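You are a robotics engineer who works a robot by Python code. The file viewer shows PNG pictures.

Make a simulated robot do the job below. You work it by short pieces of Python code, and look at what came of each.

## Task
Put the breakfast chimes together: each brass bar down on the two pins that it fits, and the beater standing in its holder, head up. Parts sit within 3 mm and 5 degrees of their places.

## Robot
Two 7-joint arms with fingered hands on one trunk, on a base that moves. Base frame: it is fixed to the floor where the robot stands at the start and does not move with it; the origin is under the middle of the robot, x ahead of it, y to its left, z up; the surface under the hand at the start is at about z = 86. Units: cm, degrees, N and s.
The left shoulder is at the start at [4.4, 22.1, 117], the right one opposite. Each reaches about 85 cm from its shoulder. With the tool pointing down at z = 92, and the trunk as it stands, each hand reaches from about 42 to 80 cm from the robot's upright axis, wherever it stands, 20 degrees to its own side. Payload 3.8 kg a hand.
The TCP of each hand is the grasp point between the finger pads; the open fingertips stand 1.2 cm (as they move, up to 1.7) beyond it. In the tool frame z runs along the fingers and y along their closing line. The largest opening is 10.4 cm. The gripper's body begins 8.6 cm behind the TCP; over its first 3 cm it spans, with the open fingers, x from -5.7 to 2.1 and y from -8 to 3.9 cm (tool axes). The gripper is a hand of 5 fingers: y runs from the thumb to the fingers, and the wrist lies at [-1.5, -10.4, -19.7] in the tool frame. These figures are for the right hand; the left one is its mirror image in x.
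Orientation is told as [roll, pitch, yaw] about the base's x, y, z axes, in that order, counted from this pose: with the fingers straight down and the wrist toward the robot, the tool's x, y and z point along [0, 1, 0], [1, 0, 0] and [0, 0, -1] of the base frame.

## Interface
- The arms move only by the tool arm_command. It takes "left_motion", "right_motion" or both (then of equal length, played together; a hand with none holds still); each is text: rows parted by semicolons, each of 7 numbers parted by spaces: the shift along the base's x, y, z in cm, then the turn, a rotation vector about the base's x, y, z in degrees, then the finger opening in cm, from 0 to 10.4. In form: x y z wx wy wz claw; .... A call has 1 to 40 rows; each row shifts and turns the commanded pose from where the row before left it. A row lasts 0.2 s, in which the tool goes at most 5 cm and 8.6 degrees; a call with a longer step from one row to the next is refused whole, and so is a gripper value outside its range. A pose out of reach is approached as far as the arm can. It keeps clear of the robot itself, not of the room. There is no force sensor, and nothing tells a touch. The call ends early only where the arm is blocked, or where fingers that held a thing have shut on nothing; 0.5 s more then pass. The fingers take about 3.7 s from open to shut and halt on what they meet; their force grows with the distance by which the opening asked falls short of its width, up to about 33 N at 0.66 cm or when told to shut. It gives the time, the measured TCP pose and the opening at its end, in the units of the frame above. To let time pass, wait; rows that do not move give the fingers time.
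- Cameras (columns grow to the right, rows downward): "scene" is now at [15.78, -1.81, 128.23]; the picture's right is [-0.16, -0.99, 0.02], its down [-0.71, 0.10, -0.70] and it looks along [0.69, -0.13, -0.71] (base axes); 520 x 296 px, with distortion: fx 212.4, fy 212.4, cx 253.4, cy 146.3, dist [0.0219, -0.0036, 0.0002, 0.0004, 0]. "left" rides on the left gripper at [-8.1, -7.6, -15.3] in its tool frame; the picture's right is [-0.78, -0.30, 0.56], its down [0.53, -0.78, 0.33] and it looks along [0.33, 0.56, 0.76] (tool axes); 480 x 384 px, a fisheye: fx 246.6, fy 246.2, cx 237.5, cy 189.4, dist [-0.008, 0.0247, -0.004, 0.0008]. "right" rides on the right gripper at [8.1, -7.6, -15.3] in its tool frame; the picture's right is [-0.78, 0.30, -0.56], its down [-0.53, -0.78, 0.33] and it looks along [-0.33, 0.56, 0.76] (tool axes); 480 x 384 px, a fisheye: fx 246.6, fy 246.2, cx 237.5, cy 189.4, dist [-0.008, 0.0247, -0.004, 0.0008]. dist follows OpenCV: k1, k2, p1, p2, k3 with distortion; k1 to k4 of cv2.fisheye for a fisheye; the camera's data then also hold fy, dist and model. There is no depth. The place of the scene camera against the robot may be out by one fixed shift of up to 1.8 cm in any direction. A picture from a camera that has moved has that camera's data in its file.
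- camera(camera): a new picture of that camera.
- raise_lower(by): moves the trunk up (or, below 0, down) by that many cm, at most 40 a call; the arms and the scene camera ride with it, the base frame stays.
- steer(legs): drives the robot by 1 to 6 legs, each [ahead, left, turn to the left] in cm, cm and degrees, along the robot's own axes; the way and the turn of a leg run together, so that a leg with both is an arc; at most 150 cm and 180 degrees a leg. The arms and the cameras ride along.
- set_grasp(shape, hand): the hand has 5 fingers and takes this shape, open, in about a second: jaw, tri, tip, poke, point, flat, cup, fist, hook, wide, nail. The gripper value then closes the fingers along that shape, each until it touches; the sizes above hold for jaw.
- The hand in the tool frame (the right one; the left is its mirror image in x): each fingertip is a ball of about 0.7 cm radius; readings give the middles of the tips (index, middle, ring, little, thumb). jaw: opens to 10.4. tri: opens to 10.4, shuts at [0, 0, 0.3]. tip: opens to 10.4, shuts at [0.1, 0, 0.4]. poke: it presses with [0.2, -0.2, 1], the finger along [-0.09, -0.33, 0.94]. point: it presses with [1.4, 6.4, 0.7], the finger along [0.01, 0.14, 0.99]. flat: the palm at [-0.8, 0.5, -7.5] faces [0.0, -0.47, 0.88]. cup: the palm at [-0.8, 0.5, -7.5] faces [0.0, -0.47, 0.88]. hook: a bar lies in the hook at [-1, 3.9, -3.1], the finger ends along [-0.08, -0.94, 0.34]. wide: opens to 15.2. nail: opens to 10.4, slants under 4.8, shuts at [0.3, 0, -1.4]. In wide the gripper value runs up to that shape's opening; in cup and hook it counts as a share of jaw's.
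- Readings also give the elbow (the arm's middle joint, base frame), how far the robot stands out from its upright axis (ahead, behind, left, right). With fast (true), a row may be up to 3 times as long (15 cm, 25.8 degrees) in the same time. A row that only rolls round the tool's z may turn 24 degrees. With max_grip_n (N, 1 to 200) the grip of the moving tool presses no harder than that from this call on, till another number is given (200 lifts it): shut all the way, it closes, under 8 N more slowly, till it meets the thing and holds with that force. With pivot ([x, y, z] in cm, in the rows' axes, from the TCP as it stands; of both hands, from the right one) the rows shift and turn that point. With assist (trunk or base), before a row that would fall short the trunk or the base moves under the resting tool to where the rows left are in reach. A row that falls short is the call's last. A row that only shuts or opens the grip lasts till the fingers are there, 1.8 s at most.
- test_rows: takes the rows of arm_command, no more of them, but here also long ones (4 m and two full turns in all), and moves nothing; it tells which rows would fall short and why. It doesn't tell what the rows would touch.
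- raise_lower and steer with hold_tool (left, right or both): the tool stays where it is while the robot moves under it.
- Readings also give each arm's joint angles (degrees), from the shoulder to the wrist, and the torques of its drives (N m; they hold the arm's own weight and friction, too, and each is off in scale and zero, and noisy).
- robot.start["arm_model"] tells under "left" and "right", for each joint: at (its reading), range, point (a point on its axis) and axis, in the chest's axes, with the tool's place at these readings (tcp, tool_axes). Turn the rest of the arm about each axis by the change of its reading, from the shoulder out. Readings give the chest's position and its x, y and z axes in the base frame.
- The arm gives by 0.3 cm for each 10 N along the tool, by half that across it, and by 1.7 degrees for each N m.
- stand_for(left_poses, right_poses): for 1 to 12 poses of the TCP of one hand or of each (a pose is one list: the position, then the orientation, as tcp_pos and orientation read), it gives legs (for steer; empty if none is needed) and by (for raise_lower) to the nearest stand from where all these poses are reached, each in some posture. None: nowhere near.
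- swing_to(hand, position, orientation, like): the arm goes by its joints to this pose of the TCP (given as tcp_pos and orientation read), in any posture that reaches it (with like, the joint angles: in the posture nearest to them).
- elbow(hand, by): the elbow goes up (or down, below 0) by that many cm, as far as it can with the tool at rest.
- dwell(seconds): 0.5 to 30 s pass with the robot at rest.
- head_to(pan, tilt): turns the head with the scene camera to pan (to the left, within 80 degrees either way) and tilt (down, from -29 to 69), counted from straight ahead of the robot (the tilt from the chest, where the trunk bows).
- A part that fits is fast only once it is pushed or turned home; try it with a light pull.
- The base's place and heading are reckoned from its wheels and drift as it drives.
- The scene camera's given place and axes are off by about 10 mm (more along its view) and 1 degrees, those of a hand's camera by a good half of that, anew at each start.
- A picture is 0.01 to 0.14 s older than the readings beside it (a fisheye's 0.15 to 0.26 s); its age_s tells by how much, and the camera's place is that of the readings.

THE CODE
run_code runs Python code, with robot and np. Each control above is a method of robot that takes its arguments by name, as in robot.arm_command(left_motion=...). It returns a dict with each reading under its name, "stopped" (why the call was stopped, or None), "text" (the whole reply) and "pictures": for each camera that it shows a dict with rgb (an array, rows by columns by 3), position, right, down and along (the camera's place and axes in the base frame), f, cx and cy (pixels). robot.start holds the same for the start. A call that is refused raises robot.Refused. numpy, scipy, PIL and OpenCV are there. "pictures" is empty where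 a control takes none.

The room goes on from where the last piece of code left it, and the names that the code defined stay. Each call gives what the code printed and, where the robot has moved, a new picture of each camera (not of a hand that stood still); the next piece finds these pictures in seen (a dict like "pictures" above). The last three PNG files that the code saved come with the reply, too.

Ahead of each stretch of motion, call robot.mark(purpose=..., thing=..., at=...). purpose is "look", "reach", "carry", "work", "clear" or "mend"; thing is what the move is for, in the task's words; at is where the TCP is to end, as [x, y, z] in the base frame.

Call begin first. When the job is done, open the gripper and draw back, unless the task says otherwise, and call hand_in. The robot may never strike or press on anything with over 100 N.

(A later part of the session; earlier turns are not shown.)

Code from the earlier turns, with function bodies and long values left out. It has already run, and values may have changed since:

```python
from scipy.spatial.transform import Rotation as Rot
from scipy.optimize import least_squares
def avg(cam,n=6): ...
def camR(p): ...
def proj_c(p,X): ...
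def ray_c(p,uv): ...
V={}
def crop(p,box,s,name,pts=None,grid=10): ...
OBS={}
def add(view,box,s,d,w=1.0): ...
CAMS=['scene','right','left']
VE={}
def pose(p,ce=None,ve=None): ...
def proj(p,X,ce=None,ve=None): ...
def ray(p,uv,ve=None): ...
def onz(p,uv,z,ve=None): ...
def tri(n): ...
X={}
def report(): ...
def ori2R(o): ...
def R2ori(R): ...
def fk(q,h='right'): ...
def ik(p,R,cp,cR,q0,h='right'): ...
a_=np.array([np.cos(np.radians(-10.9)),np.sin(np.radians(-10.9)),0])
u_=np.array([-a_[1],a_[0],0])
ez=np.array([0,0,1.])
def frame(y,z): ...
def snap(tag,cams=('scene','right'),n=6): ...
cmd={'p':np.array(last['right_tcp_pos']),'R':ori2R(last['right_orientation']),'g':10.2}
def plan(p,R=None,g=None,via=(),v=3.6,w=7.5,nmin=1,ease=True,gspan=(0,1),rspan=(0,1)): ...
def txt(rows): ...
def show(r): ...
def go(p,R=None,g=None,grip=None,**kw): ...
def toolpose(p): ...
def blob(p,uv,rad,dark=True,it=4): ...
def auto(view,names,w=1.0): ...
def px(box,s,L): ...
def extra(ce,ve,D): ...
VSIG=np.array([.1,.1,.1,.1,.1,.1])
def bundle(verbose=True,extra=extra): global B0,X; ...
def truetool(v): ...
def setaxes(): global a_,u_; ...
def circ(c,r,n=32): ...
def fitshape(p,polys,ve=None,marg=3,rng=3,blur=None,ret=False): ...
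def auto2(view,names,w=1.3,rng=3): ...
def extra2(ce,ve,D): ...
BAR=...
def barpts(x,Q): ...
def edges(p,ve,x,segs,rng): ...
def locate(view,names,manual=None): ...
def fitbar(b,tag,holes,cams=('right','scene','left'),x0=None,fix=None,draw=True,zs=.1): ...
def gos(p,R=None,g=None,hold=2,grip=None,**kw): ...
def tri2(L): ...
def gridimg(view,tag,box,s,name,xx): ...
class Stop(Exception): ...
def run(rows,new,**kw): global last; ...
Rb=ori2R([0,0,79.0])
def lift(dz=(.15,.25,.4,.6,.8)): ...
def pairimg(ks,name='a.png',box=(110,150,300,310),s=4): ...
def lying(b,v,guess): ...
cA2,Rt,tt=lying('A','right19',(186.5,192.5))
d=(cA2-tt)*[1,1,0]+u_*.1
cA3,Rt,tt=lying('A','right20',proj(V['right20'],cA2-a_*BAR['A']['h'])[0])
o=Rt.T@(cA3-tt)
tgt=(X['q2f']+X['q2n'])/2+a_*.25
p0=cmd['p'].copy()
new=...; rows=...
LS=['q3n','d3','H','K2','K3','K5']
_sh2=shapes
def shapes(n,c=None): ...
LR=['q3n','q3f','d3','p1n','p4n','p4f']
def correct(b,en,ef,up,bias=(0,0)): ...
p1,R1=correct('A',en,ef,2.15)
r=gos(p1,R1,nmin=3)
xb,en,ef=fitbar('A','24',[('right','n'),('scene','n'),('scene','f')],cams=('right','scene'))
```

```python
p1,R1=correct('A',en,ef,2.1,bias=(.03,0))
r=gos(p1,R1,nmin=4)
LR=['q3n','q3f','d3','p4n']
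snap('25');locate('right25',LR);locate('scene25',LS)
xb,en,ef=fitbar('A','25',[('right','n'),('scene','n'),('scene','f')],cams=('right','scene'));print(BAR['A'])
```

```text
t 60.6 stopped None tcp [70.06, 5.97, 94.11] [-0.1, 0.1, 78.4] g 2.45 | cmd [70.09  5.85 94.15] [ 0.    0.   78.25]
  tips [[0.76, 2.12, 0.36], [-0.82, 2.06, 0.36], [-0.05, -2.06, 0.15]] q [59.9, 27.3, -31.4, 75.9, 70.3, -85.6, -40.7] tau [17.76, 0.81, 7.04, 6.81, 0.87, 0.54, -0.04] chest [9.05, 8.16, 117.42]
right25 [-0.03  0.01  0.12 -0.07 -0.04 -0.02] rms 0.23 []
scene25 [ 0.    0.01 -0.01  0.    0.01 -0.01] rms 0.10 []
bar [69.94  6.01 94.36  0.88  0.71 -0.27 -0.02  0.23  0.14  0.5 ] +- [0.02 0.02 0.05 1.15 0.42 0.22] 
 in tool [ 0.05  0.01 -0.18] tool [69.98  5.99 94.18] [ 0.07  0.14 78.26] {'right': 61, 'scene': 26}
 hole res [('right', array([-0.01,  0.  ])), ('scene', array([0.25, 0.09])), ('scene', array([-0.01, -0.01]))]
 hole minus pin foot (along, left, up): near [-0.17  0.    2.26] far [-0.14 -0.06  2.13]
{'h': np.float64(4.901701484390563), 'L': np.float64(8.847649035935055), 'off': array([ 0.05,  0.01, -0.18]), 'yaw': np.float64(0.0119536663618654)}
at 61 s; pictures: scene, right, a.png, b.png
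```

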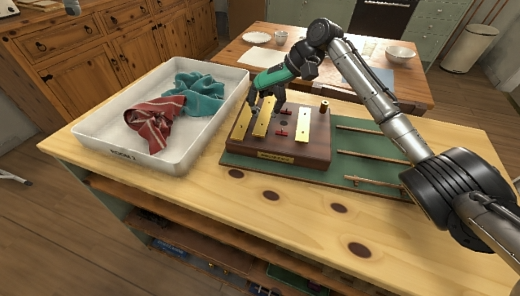

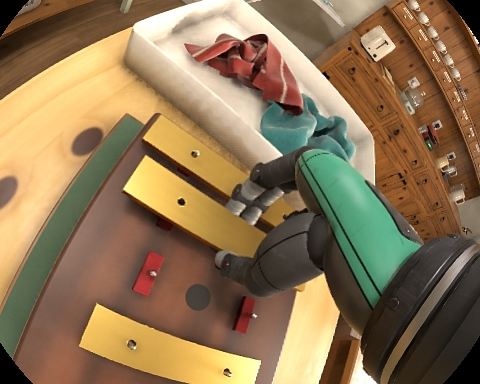

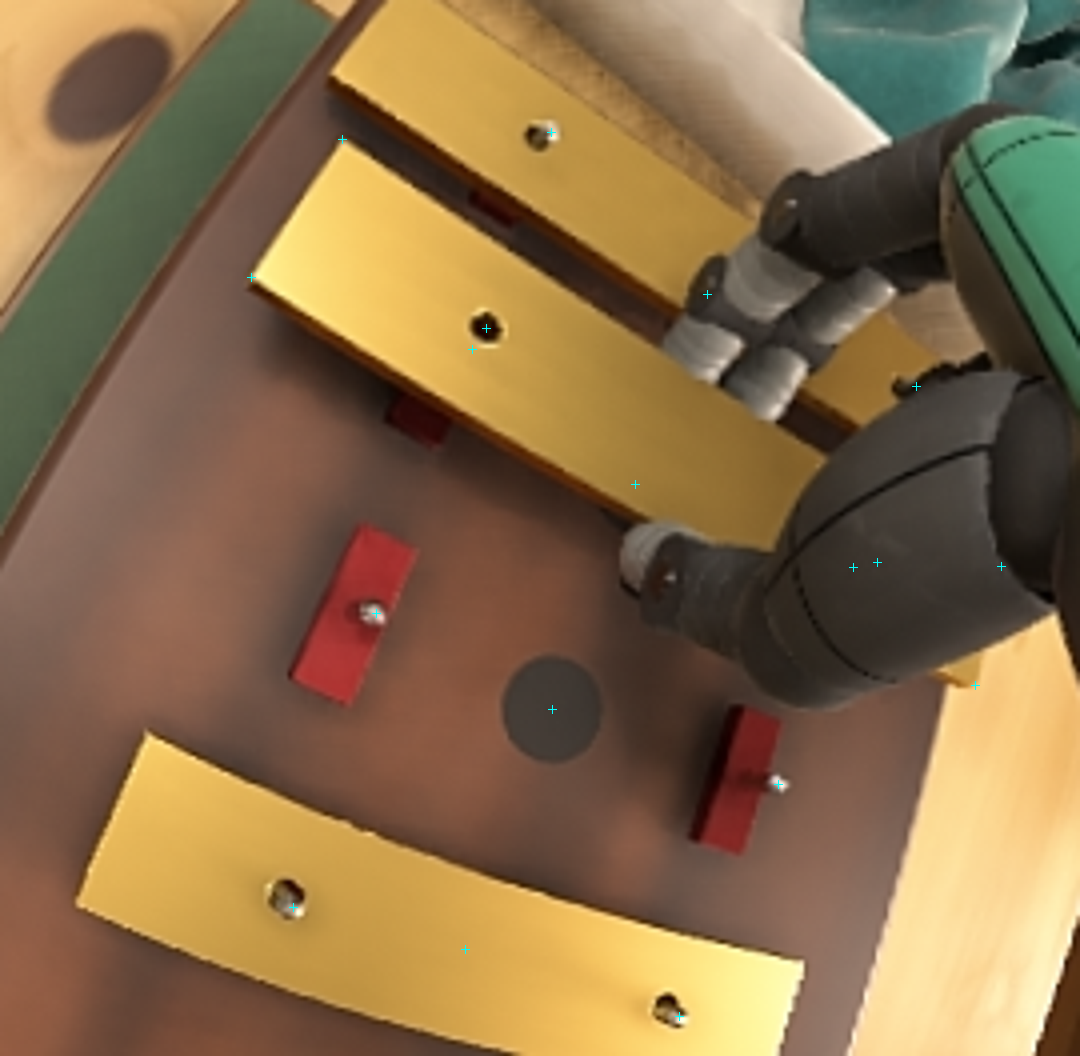

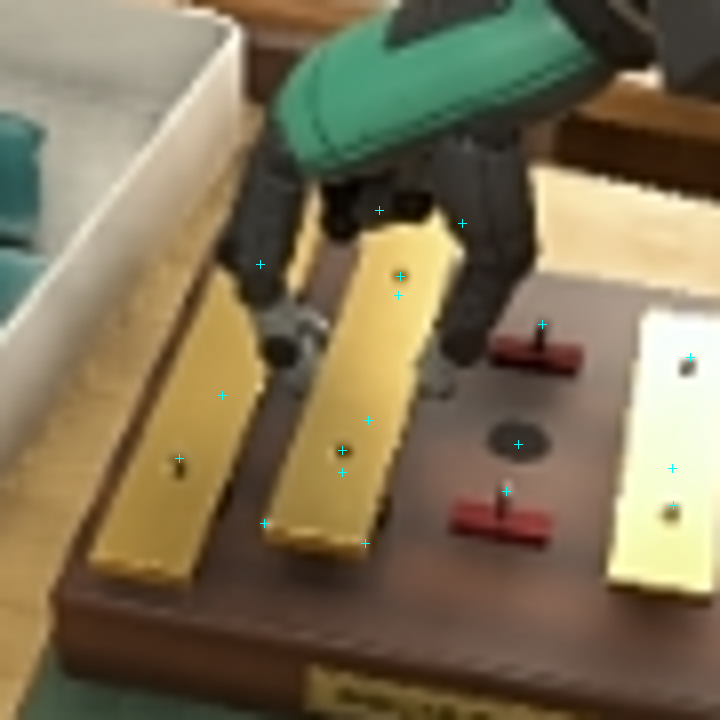

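```python
def insert(b,en,ef,up=1.1,bias=(.05,0)):
    e=(en+ef)/2;p1,R1=correct(b,en,ef,up,bias);d=p1-cmd['p'];w=np.degrees(Rot.from_matrix(R1@cmd['R'].T).as_rotvec());g=cmd['g']
    rows=[[d[0],d[1],-.05,*w,g]]+[[0,0,(d[2]+.05)*k,0,0,0,g] for k in (.15,.25,.3,.3)]+[[0,0,0,0,0,0,g]]
    return run(np.array(rows),dict(p=p1,R=R1))
r=insert('A',en,ef)
snap('26');locate('right26',LR);locate('scene26',LS)
xb,en,ef=fitbar('A','26',[('right','n')],cams=('right','scene'),draw=False)
pairimg(['right25','right26']);crop(V['scene26'],(225,75,305,155),10,'b.png')
```

```text
t 62.0 stopped None tcp [70.22, 5.93, 93.05] [0.0, 0.1, 78.4] g 2.51 | cmd [70.29  5.84 93.05] [ 0.    0.   78.61]
  tips [[0.76, 2.12, 0.36], [-0.76, 1.99, 0.32], [0.1, -2.04, 0.3]] q [59.3, 27.0, -31.6, 74.7, 70.1, -84.6, -42.0] tau [17.63, 0.48, 6.92, 6.75, 0.65, 0.7, 0.02] chest [9.01, 8.16, 117.42]
right26 [ 0.01  0.03 -0.01  0.03 -0.05 -0.16] rms 0.07 []
scene26 [ 0.01  0.01 -0.01 -0.    0.01 -0.  ] rms 0.10 []
bar [70.09  5.95 93.47  1.42 -0.11 -0.71 -0.    0.23  0.13  0.5 ] +- [0.03 0.04 0.08 1.28 0.7  0.36] 
 in tool [ 0.1  -0.03 -0.19] tool [70.19  5.96 93.28] [ 0.02  0.07 78.5 ] {'right': 61, 'scene': 26}
 hole res [('right', array([-0.09,  0.25]))]
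 hole minus pin foot (along, left, up): near [-0.    0.01  1.29] far [ 0.02 -0.12  1.31]
at 62 s; pictures: scene, right, a.png, b.png
```

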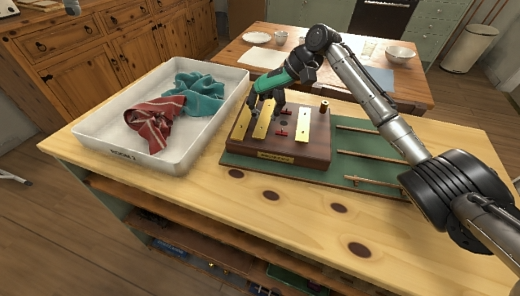

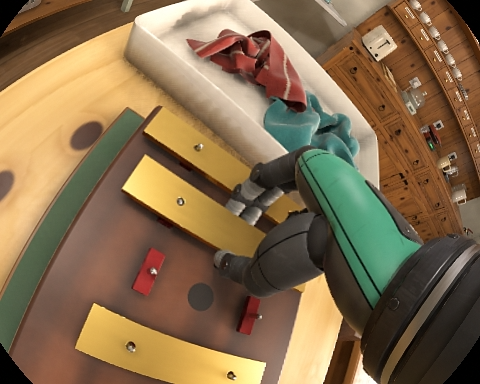

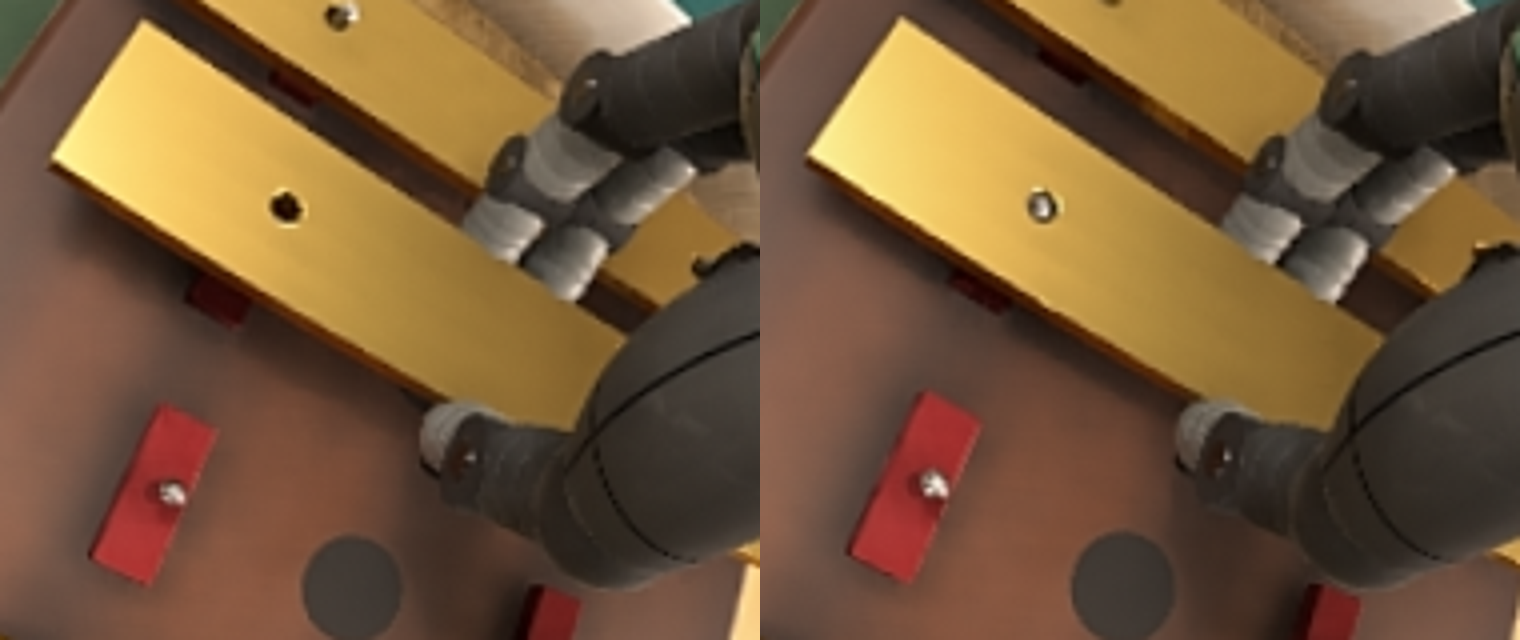

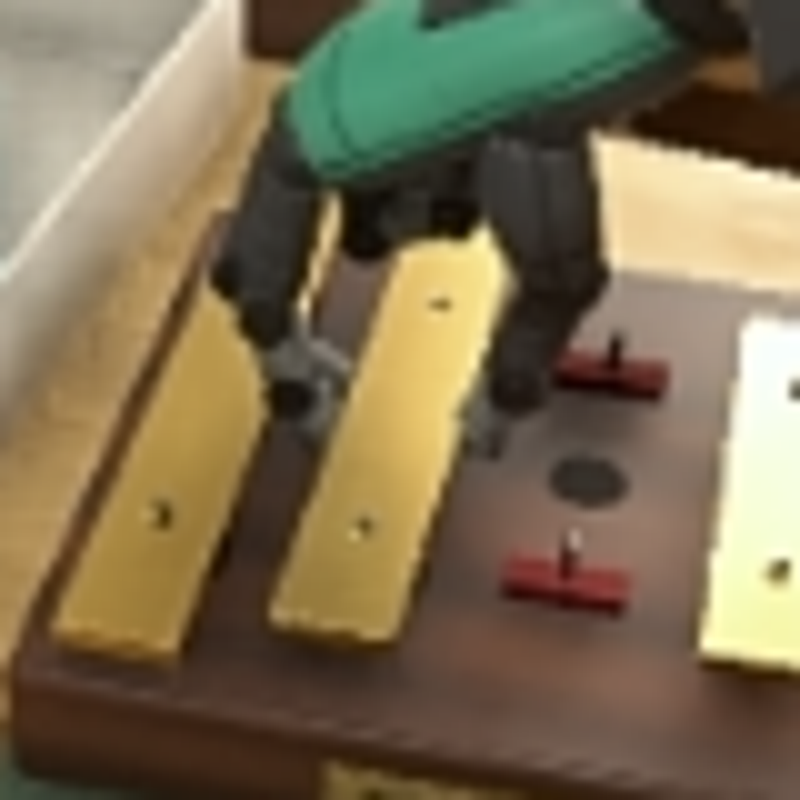

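```python
r=gos(np.r_[cmd['p'][:2],92.68],v=.3,ease=False,hold=1)
robot.mark(purpose='clear',thing='second-longest brass bar',at=(cmd['p']+[0,0,3]).round(1).tolist())
r=run(np.array([[0,0,0,0,0,0,3.6]]),{'g':3.6})
snap('27');pairimg(['right26','right27']);crop(V['scene27'],(225,75,305,155),10,'b.png')
```

```text
t 62.6 stopped None tcp [70.26, 6.07, 92.81] [-0.1, -0.1, 78.6] g 2.52 | cmd [70.29  5.84 92.68] [ 0.    0.   78.61]
  tips [[0.76, 2.12, 0.36], [-0.76, 1.99, 0.32], [0.1, -2.04, 0.3]] q [59.0, 27.1, -31.4, 74.6, 70.3, -84.2, -42.5] tau [14.18, 1.71, 5.48, 5.37, 0.08, 0.36, -0.06] chest [8.98, 8.16, 117.4]
t 63.9 stopped None tcp [70.3, 5.9, 92.79] [0.0, -0.3, 78.4] g 3.65 | cmd [70.29  5.84 92.68] [ 0.    0.   78.61]
  tips [[0.98, 2.29, 0.44], [-0.77, 2.39, 0.27], [0.01, -2.64, 0.35]] q [58.8, 27.2, -31.4, 74.7, 70.2, -84.2, -42.5] tau [14.54, 0.31, 4.64, 5.92, 0.53, 0.57, 0.0] chest [9.13, 8.11, 117.43]
at 64 s; pictures: scene, right, a.png, b.png
```

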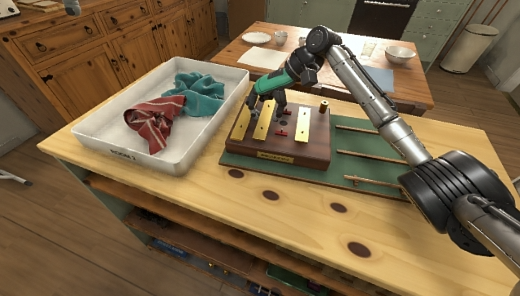

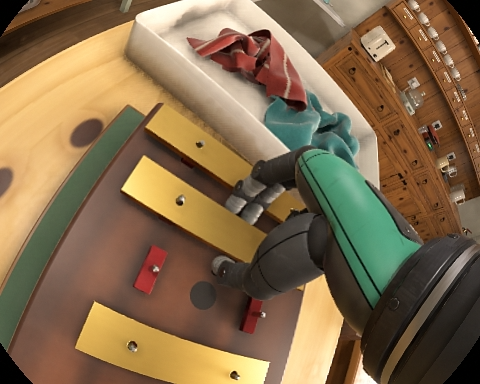

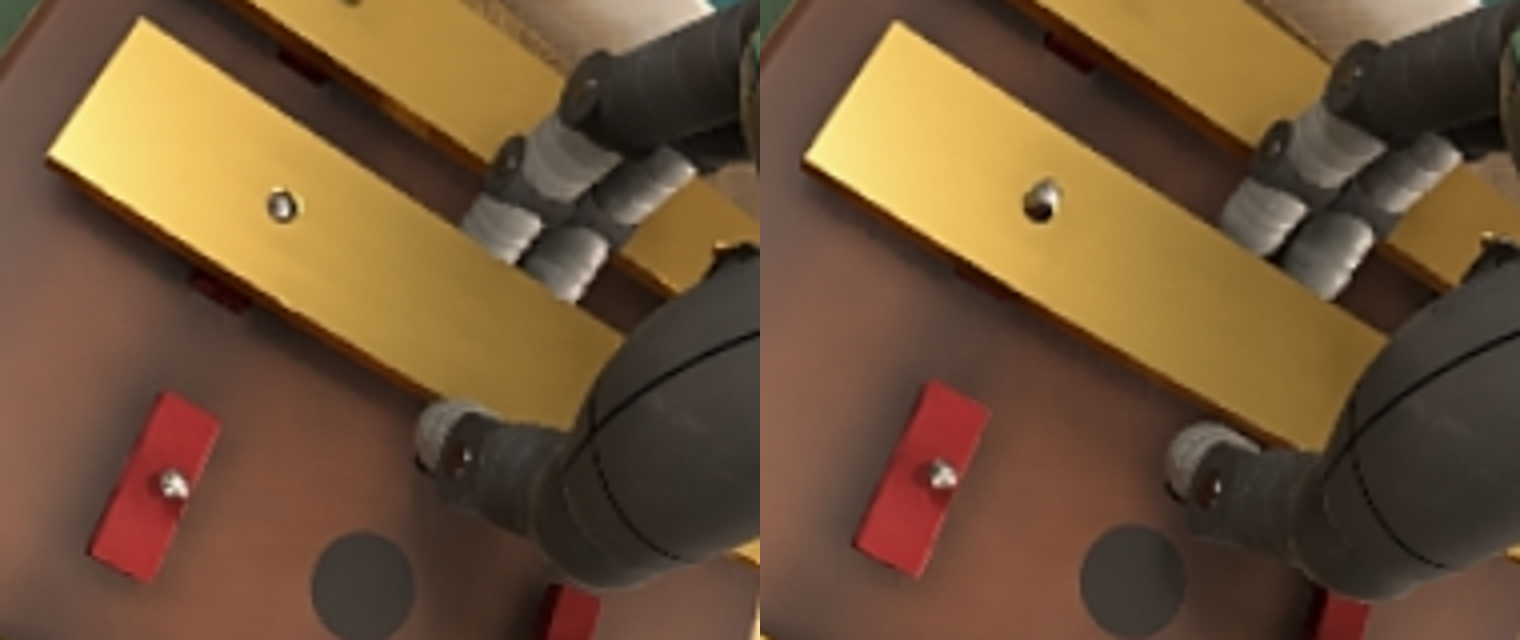

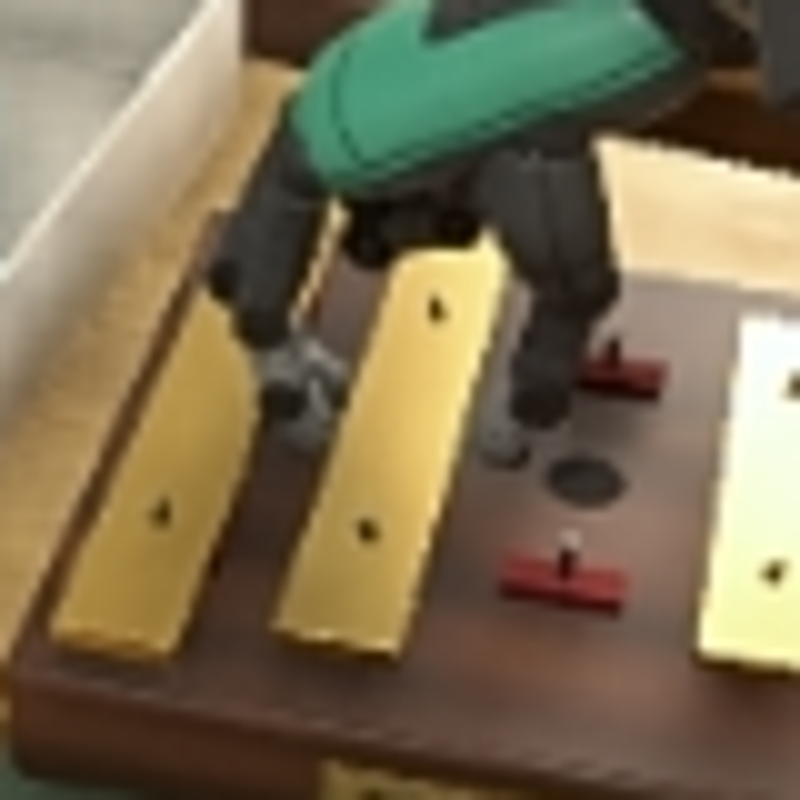

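```python
cD=(X['Df']+X['Dn'])/2
robot.mark(purpose='reach',thing='last brass bar',at=[round(cD[0],1),round(cD[1],1),88.5])
hv=np.r_[cD[:2],90.4]+a_*.1-u_*.15
pre=np.array([[*(u_*.1+ez*.4),0,0,0,3.6],[*(u_*.05+ez*.7),0,0,0,4.1]])
cmd['p']=cmd['p']+pre[:,:3].sum(0);cmd['g']=4.6
rows,new=plan(hv,Rb,4.6,via=[cmd['p']+ez*3.2,np.r_[hv[:2],97]+u_*6],v=4.4)
try: r=run(np.r_[pre,rows,[[0,0,0,0,0,0,4.6]]],new)
except Stop as e:
    if 'left the tool' not in str(e): raise
    print('stopped');raise
snap('28');locate('right28',['K2','K3','K5','Dn'])
Rt,tt=truetool('right28');print(tt,'bar in tool',Rt.T@(cD-tt))
crop(V['right28'],(0,0,480,384),3,'a.png',proj(V['right28'],[X[n] for n in X if n[0] in 'DKH'],None,VE['right28']))
```

```text
t 67.5 stopped None tcp [64.49, -33.12, 90.49] [-0.1, -0.3, 78.9] g 4.61 | cmd [ 64.39 -33.16  90.4 ] [ 0.  0. 79.]
  tips [[0.87, 2.98, 0.4], [-0.75, 3.01, 0.36], [-0.04, -3.14, 0.28]] q [36.7, 61.2, -5.7, 62.3, 92.5, -97.5, -83.0] tau [9.78, 8.16, 6.25, 5.26, 0.77, 0.15, 0.03] chest [9.1, 8.16, 117.31]
right28 [ 0.05  0.03  0.03  0.15 -0.28 -0.02] rms 0.08 []
[ 64.48 -32.74  90.75] bar in tool [ 0.11 -0.29  2.13]
at 68 s; pictures: scene, right, a.png
```

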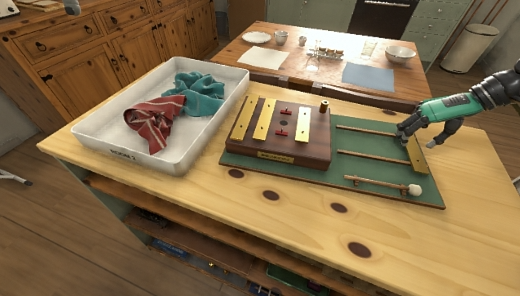

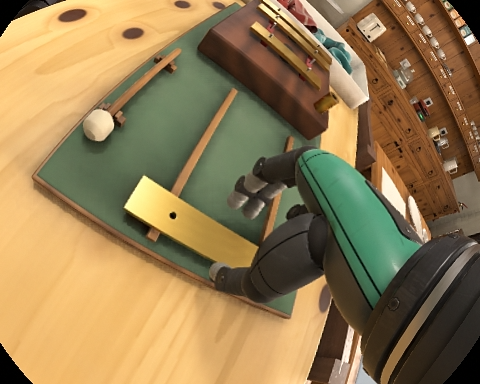

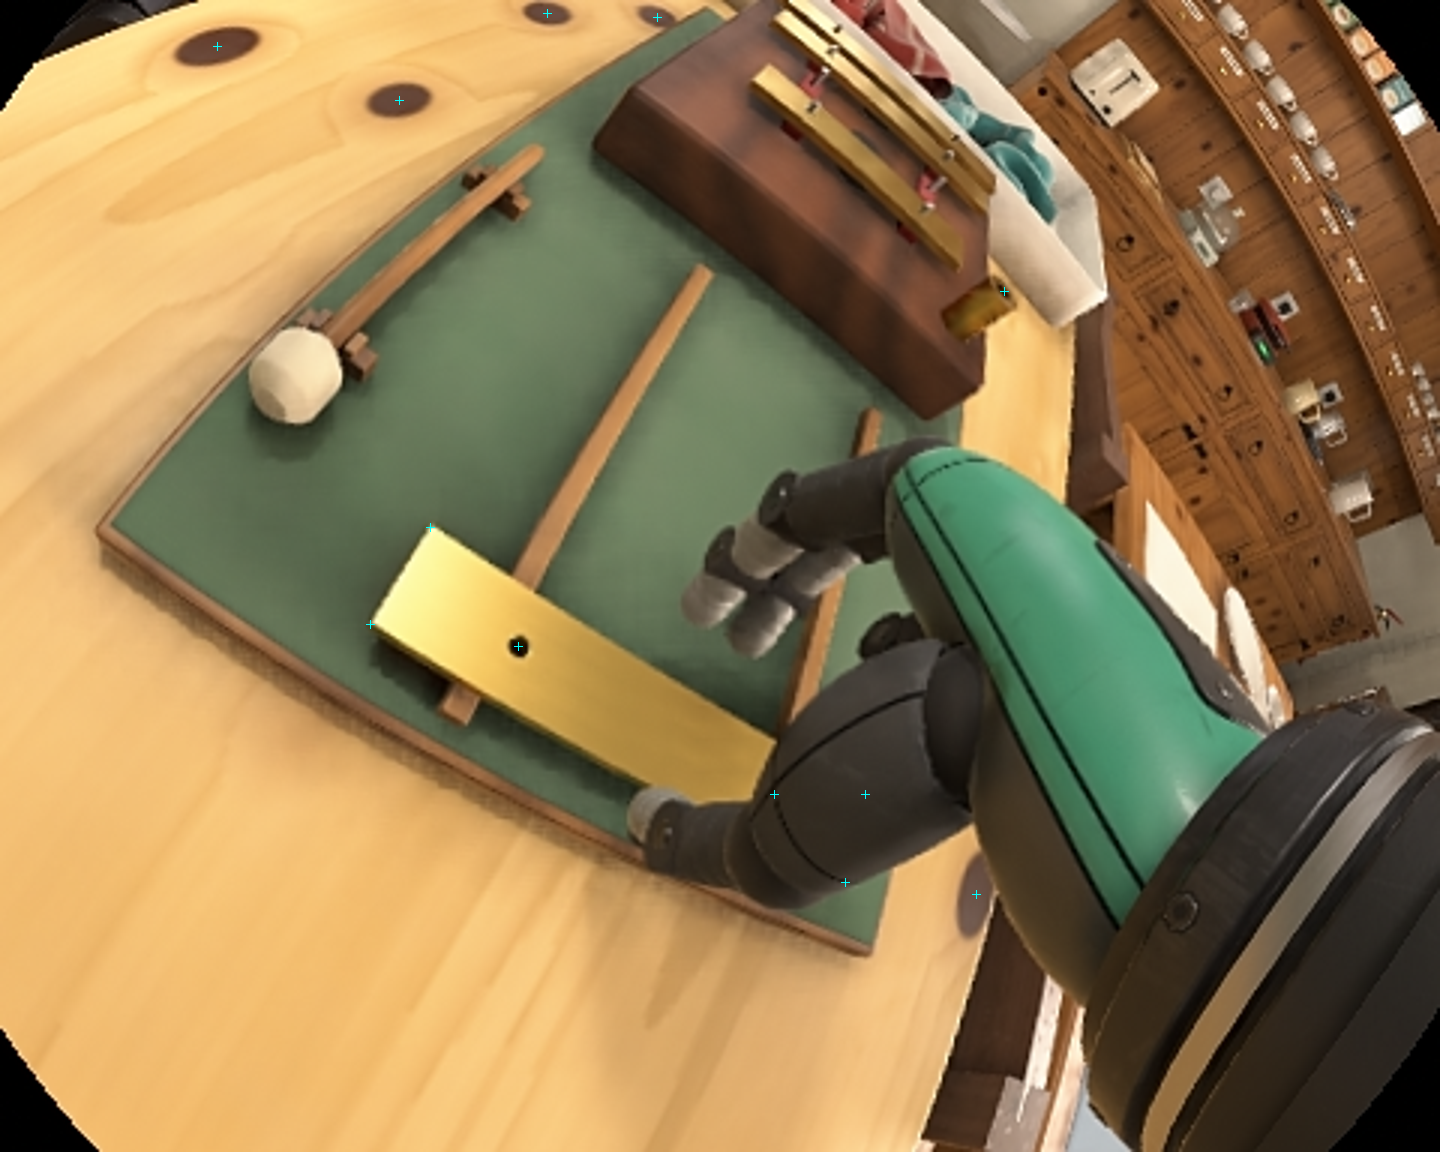

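```python
r=go(np.r_[cmd['p'][:2],88.46],g=4.0,nmin=4)
r=run(np.array([[0,0,0,0,0,0,1.8],[0,0,0,0,0,0,1.8]]),{'g':1.8},max_grip_n=25)
assert 2.35<r['right_grip_width']<3.0
tgt=(X['q3f']+X['q3n'])/2+a_*.2
robot.mark(purpose='carry',thing='last brass bar',at=[round(tgt[0],1),round(tgt[1],1),92.8])
snap('29',('right',));r=lift();snap('30',('right',));pairimg(['right29','right30'],'c.png')
g0=proj(V['right29'],X['Dn'])[0];b0=blob(V['right29'],g0,7);b1=blob(V['right30'],b0,7);print(b0,b1)
assert np.linalg.norm(b0-b1)<3 and r['right_grip_width']>2.35
p0=cmd['p'].copy()
rows,new=plan(np.r_[tgt[:2],94.35]-u_*.1,via=[np.r_[p0[:2],95.5]+u_*3,np.r_[p0[:2],97.2]+u_*17,np.r_[tgt[:2],97.2]-u_*6],v=2.8)
print(np.c_[(p0+np.cumsum(rows[:,:3],0)-X['H'])@np.array([a_,u_]).T,p0[2]+np.cumsum(rows[:,2])].T)
r=run(np.r_[rows,[[0,0,0,0,0,0,1.8]]*3],new)
snap('31')
LS=['H','K2','K3','K5','p1n']
pts=np.array([X[n] for n in X if n[0] in 'pHK'])
crop(V['right31'],(0,0,480,384),3,'a.png',proj(V['right31'],pts))
crop(V['scene31'],(220,70,350,170),9,'b.png',proj(V['scene31'],pts))
```

```text
t 68.9 stopped None tcp [64.45, -33.0, 88.55] [-0.2, -0.2, 78.9] g 4.02 | cmd [ 64.39 -33.16  88.46] [ 0.  0. 79.]
  tips [[1.0, 2.74, 0.42], [-0.78, 2.72, 0.41], [-0.01, -2.73, 0.29]] q [35.0, 61.4, -7.4, 61.6, 93.8, -94.8, -84.6] tau [9.42, 8.39, 6.75, 5.0, 0.82, 0.11, 0.02] chest [9.08, 8.17, 117.35]
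t 70.2 stopped None tcp [64.46, -33.0, 88.51] [-0.1, -0.2, 78.9] g 2.64 | cmd [ 64.39 -33.16  88.46] [ 0.  0. 79.]
  tips [[0.95, 2.13, 0.4], [-0.78, 2.09, 0.24], [0.04, -1.95, 0.18]] q [35.0, 61.4, -7.4, 61.6, 93.8, -94.8, -84.6] tau [9.97, 8.71, 7.02, 5.11, 1.01, 0.04, -0.01] chest [9.09, 8.16, 117.35]
t 71.6 stopped None tcp [64.42, -33.01, 90.67] [-0.2, -0.2, 78.9] g 2.58 | cmd [ 64.39 -33.16  90.66] [ 0.  0. 79.]
  tips [[0.95, 2.13, 0.4], [-0.78, 2.09, 0.24], [0.04, -1.95, 0.18]] q [36.6, 62.4, -7.0, 62.7, 94.1, -96.7, -82.8] tau [11.1, 8.88, 7.25, 4.92, 1.06, 0.03, 0.01] chest [9.1, 8.16, 117.35]
[186.17 204.87] [185.5  205.68]
[[ -5.81  -5.81  -5.81  -5.81  -5.81  -5.81  -5.82  -5.88  -6.03  -6.29  -6.64  -7.06  -7.42  -7.66  -7.77  -7.79  -7.79  -7.79]
 [-23.66 -22.94 -21.87 -20.22 -18.11 -15.74 -13.2  -10.54  -7.84  -5.13  -2.49   0.04   2.43   4.61   6.48   8.02   9.22  10.06]
 [ 91.45  92.57  93.86  94.92  95.63  96.13  96.46  96.74  96.96  97.12  97.19  97.17  96.99  96.61  96.01  95.33  94.76  94.35]]
t 75.9 stopped None tcp [69.09, 0.88, 94.31] [-0.1, -0.2, 78.9] g 2.5 | cmd [69.25  0.77 94.35] [ 0.  0. 79.]
  tips [[0.95, 2.13, 0.4], [-0.9, 2.05, 0.4], [0.04, -1.95, 0.18]] q [56.1, 33.9, -27.8, 80.5, 74.5, -87.5, -43.5] tau [16.07, 2.16, 7.54, 6.99, 0.85, 0.57, -0.02] chest [9.11, 8.17, 117.35]
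at 76 s; pictures: scene, right, c.png, a.png, b.png
```

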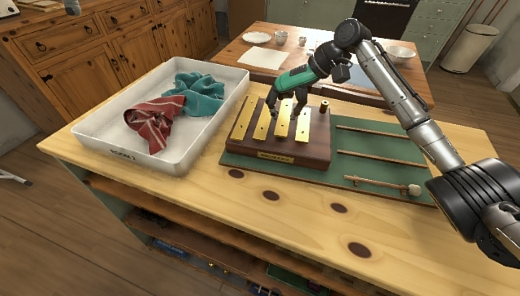

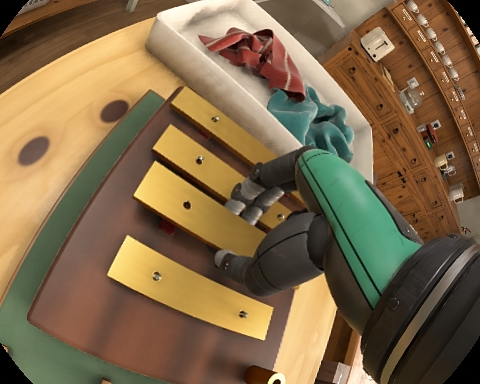

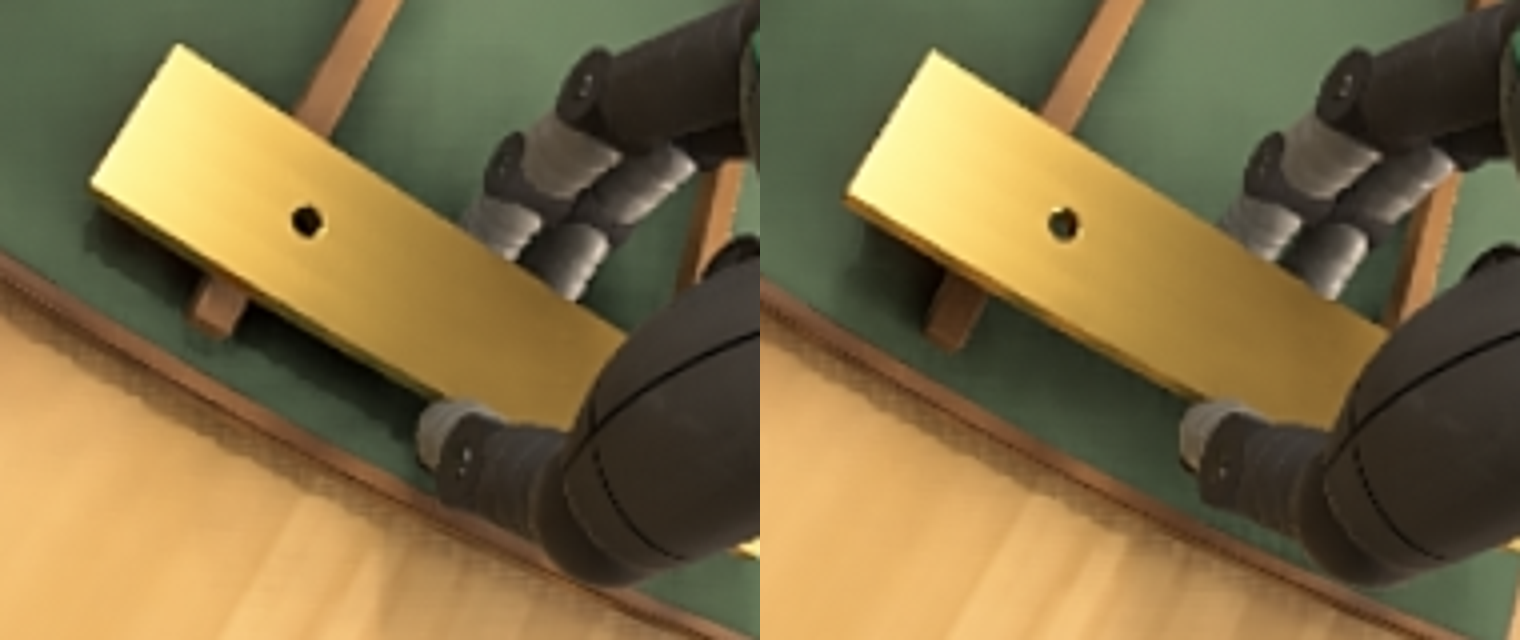

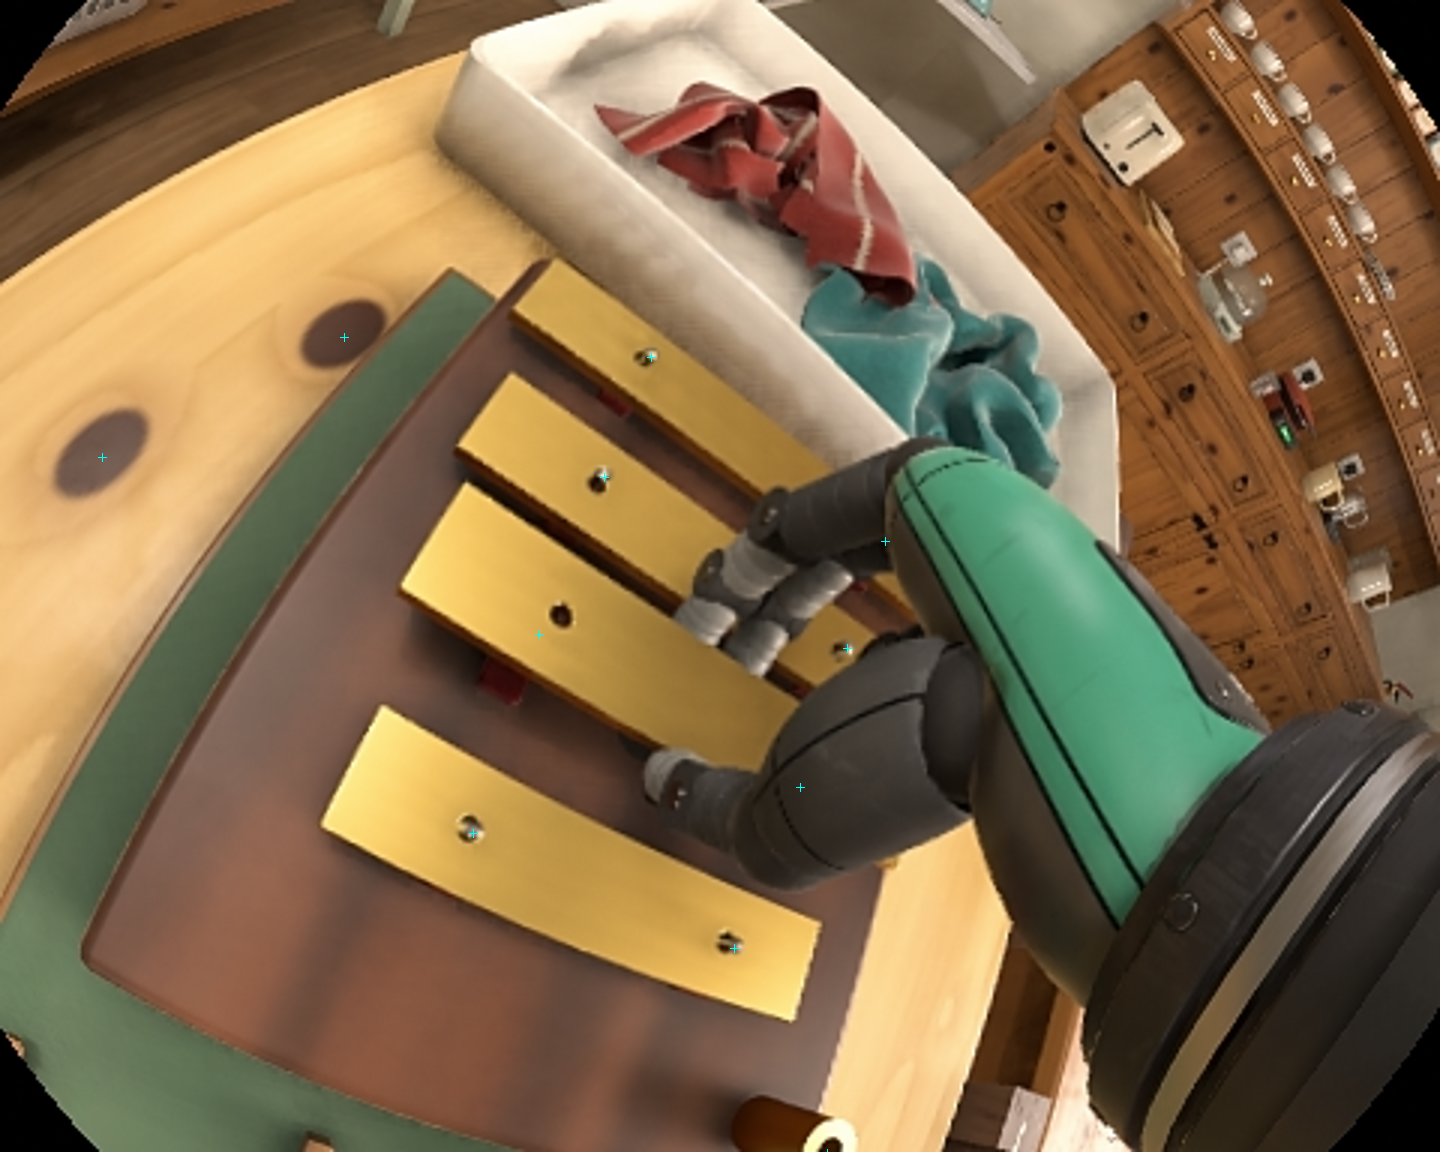

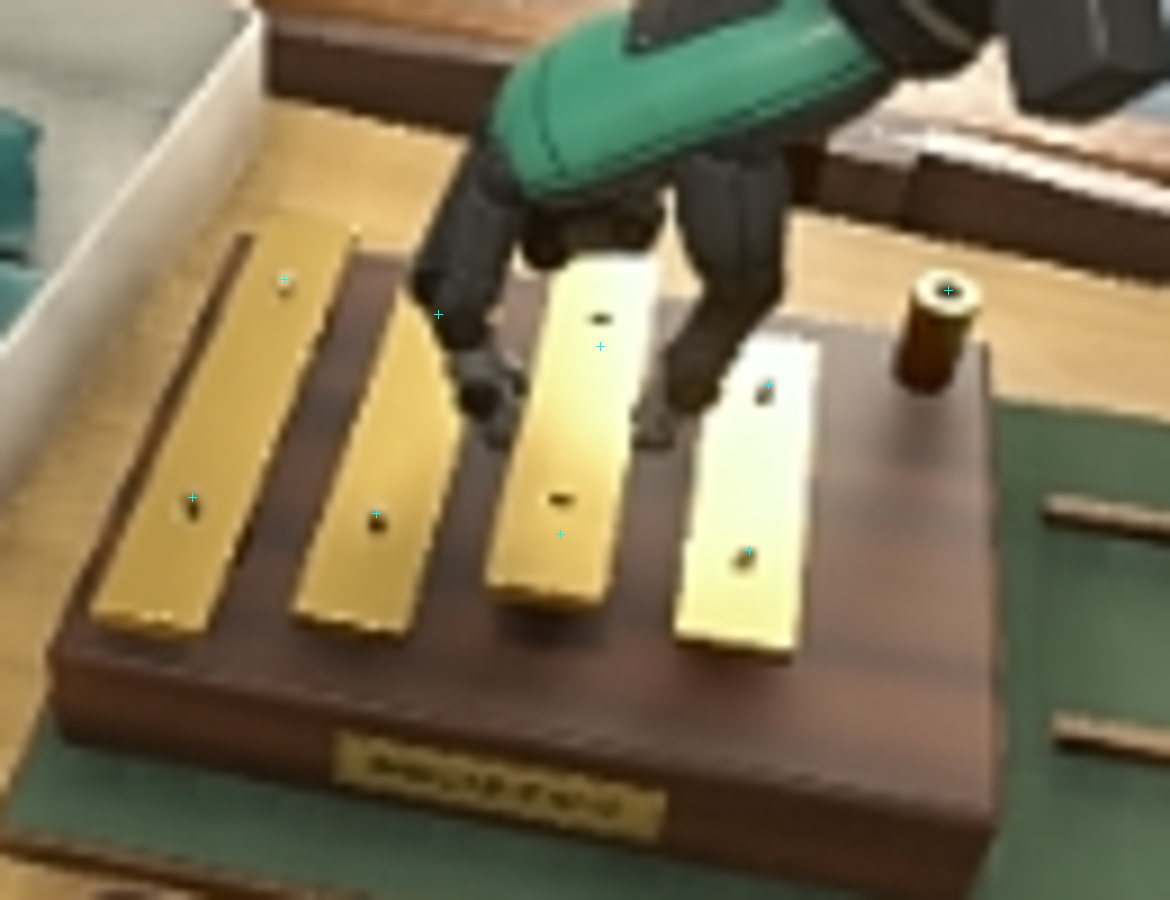

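```python
LB=BAR['B']['L'];W=1.55
SB=[([-LB+.3,W,0],[LB-.3,W,0],[0,1,0],20),([-LB+.3,-W,0],[0,-W,0],[0,-1,0],12),([-LB,-W+.3,0],[-LB,W-.3,0],[-1,0,0],8),([LB,-W+1.2,0],[LB,W-.3,0],[1,0,0],6)]
xB=np.r_[((X['q4f']+X['q4n'])/2)[:2],92.77,0,0,0]
def eres(p,ve,x,E,dl,dw):
    Q=np.array([e[0] for e in E]);Q=Q+np.c_[np.where(np.abs(Q[:,0])>LB-.01,np.sign(Q[:,0])*dl,0),np.where(np.abs(Q[:,1])>W-.01,np.sign(Q[:,1])*dw,0),0*Q[:,0]]
    return ((np.array([e[1] for e in E])-proj(p,barpts(x,Q),None,ve))*np.array([e[2] for e in E])).sum(1)
for v in ['right23','right24']: locate(v,LR)
EE={v:edges(V[v],VE[v],xB,SB,4) for v in ['right23','right24','right25','right26']}
s=least_squares(lambda y:np.concatenate([eres(V[v],VE[v],np.r_[y[:2],92.77,0,0,y[2]],EE[v],y[3],y[4]) for v in EE])/.3,np.r_[xB[:2],0,0,0],loss='soft_l1')
print(s.x,xB,np.sqrt((s.fun**2).mean())*.3);yB=s.x;xB=np.r_[yB[:2],92.77,0,0,yB[2]]
def locate2(view):
    p=V[view];ve=np.zeros(6)
    for rng in (5,2):
        E=edges(p,ve,xB,SB,rng)
        K=[blob(p,proj(p,X['K2'],None,ve)[0],20)]
        N=['p1n','p2n','p2f'];O=[proj(p,X[n],None,ve)[0]+fitshape(p,shapes(n),ve,rng=2)[0] for n in N]
        s=least_squares(lambda ve:np.r_[eres(p,ve,xB,E,yB[3],yB[4])/.5,(proj(p,X['K2'],None,ve)-K).ravel()/.5,(proj(p,[X[n] for n in N],None,ve)-O).ravel()/.6,ve/VSIG],ve,loss='soft_l1');ve=s.x
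    VE[view]=ve;print(view,ve,len(E),s.fun[len(E):-6])
LS=['H','K2','K3','K5']
locate2('right31');locate('scene31',LS)
BAR['D']['off']=np.array([.05,0.03,-.12])
xb,en,ef=fitbar('D','31',[('right','n'),('scene','n'),('scene','f')],cams=('right','scene'))
```

```text
right23 [-0.01  0.03  0.03 -0.07 -0.01  0.04] rms 0.16 []
right24 [-0.01  0.05 -0.03  0.04  0.04 -0.03] rms 0.19 []
[68.11 -4.17  0.03  0.06  0.05] [68.05 -4.19 92.77  0.    0.    0.  ] 0.17140433558698323
right31 [-0.17  0.03 -0.02 -0.06  0.04 -0.04] 46 [ 1.82  0.71  0.14  2.45 -0.15 -0.19 -2.79 -2.01]
scene31 [ 0.03  0.01  0.01 -0.   -0.01 -0.02] rms 0.09 []
bar [69.11  1.01 94.48  1.73  0.82  0.37  0.02  0.24  0.23  0.5 ] +- [0.02 0.02 0.04 1.28 0.42 0.22] 
 in tool [-0.03  0.07 -0.08] tool [69.07  0.94 94.4 ] [-0.05  0.03 78.97] {'right': 61, 'scene': 26}
 hole res [('right', array([-0.1 ,  0.35])), ('scene', array([-0.06, -0.25])), ('scene', array([-0.01, -0.02]))]
 hole minus pin foot (along, left, up): near [0.   0.09 2.38] far [0.02 0.13 2.25]
at 76 s; pictures: a.png, b.png
```

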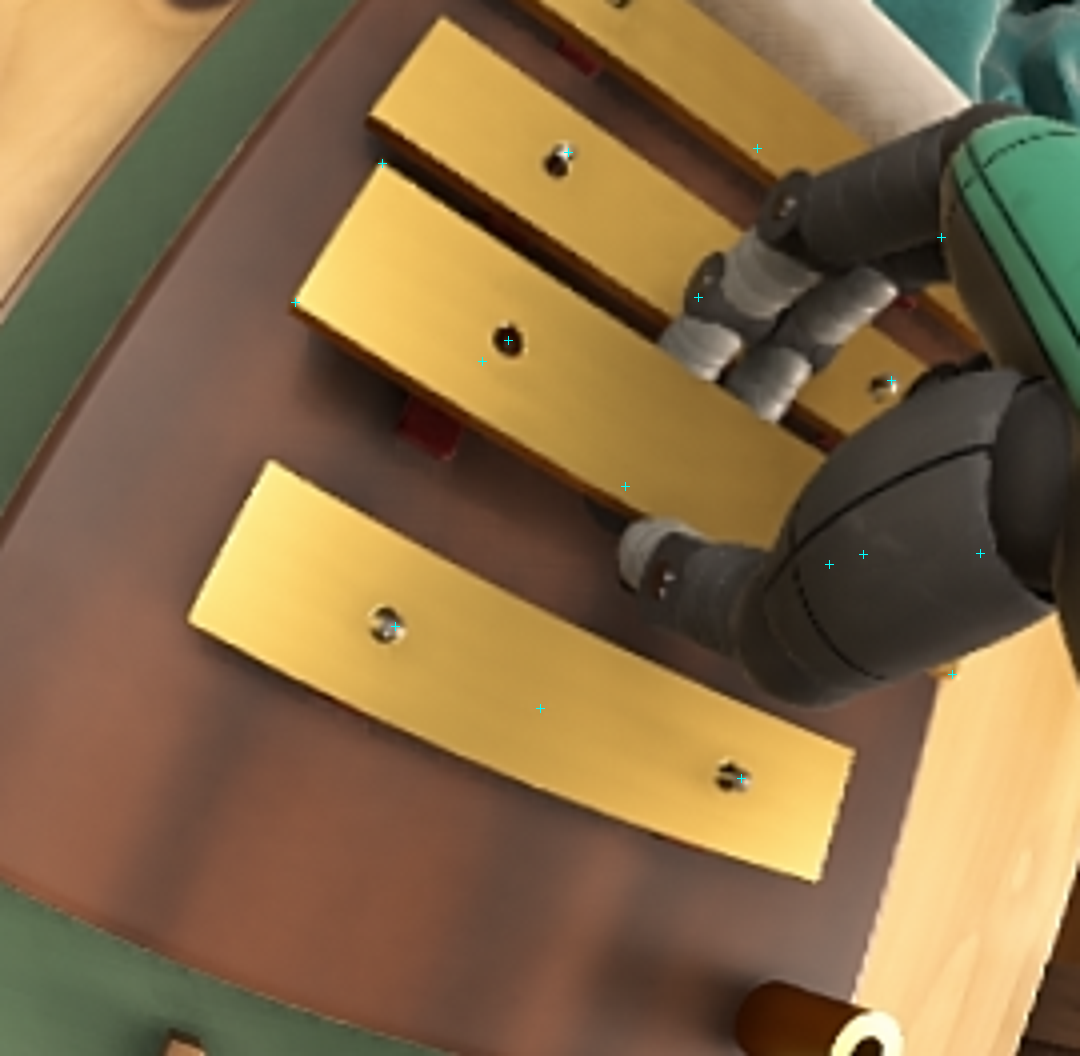

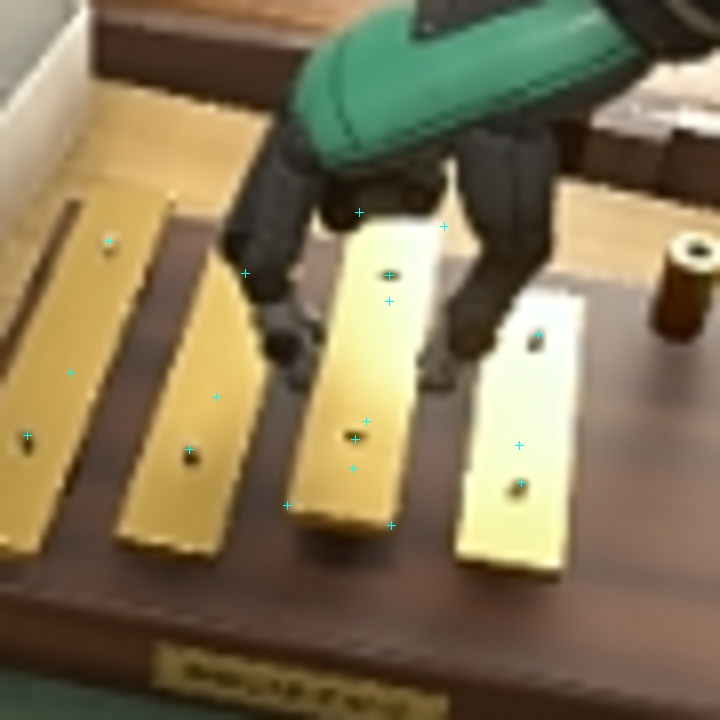

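```python
r=insert('D',en,ef,bias=(.03,-.02))
snap('32');locate2('right32');locate('scene32',LS)
xb,en,ef=fitbar('D','32',[('right','n')],cams=('right','scene'),draw=False)
pairimg(['right31','right32']);crop(V['scene32'],(245,75,325,155),10,'b.png')
```

```text
t 77.2 stopped None tcp [69.19, 0.74, 93.11] [-0.1, -0.2, 79.0] g 2.49 | cmd [69.24  0.64 93.13] [ 0.    0.   78.73]
  tips [[0.95, 2.13, 0.4], [-0.9, 2.05, 0.4], [0.04, -1.95, 0.18]] q [55.0, 34.0, -27.9, 79.9, 74.4, -86.6, -44.6] tau [16.3, 2.32, 7.52, 5.3, 0.07, 0.84, -0.18] chest [9.03, 8.14, 117.35]
right32 [-0.06  0.04  0.01 -0.03 -0.03 -0.17] 46 [ 1.19  0.31  1.71  1.82 -0.54 -0.81 -2.54 -0.53]
scene32 [ 0.02  0.01  0.01 -0.   -0.   -0.01] rms 0.10 []
bar [69.09  0.85 93.48  1.69  0.46 -0.17  0.03  0.27  0.18  0.5 ] +- [0.02 0.03 0.07 1.33 0.69 0.36] 
 in tool [-0.01  0.08 -0.05] tool [69.06  0.78 93.43] [-0.08 -0.05 78.97] {'right': 61, 'scene': 26}
 hole res [('right', array([-0.06,  0.17]))]
 hole minus pin foot (along, left, up): near [ 0.02 -0.03  1.35] far [ 0.04 -0.07  1.28]
at 77 s; pictures: scene, right, a.png, b.png
```

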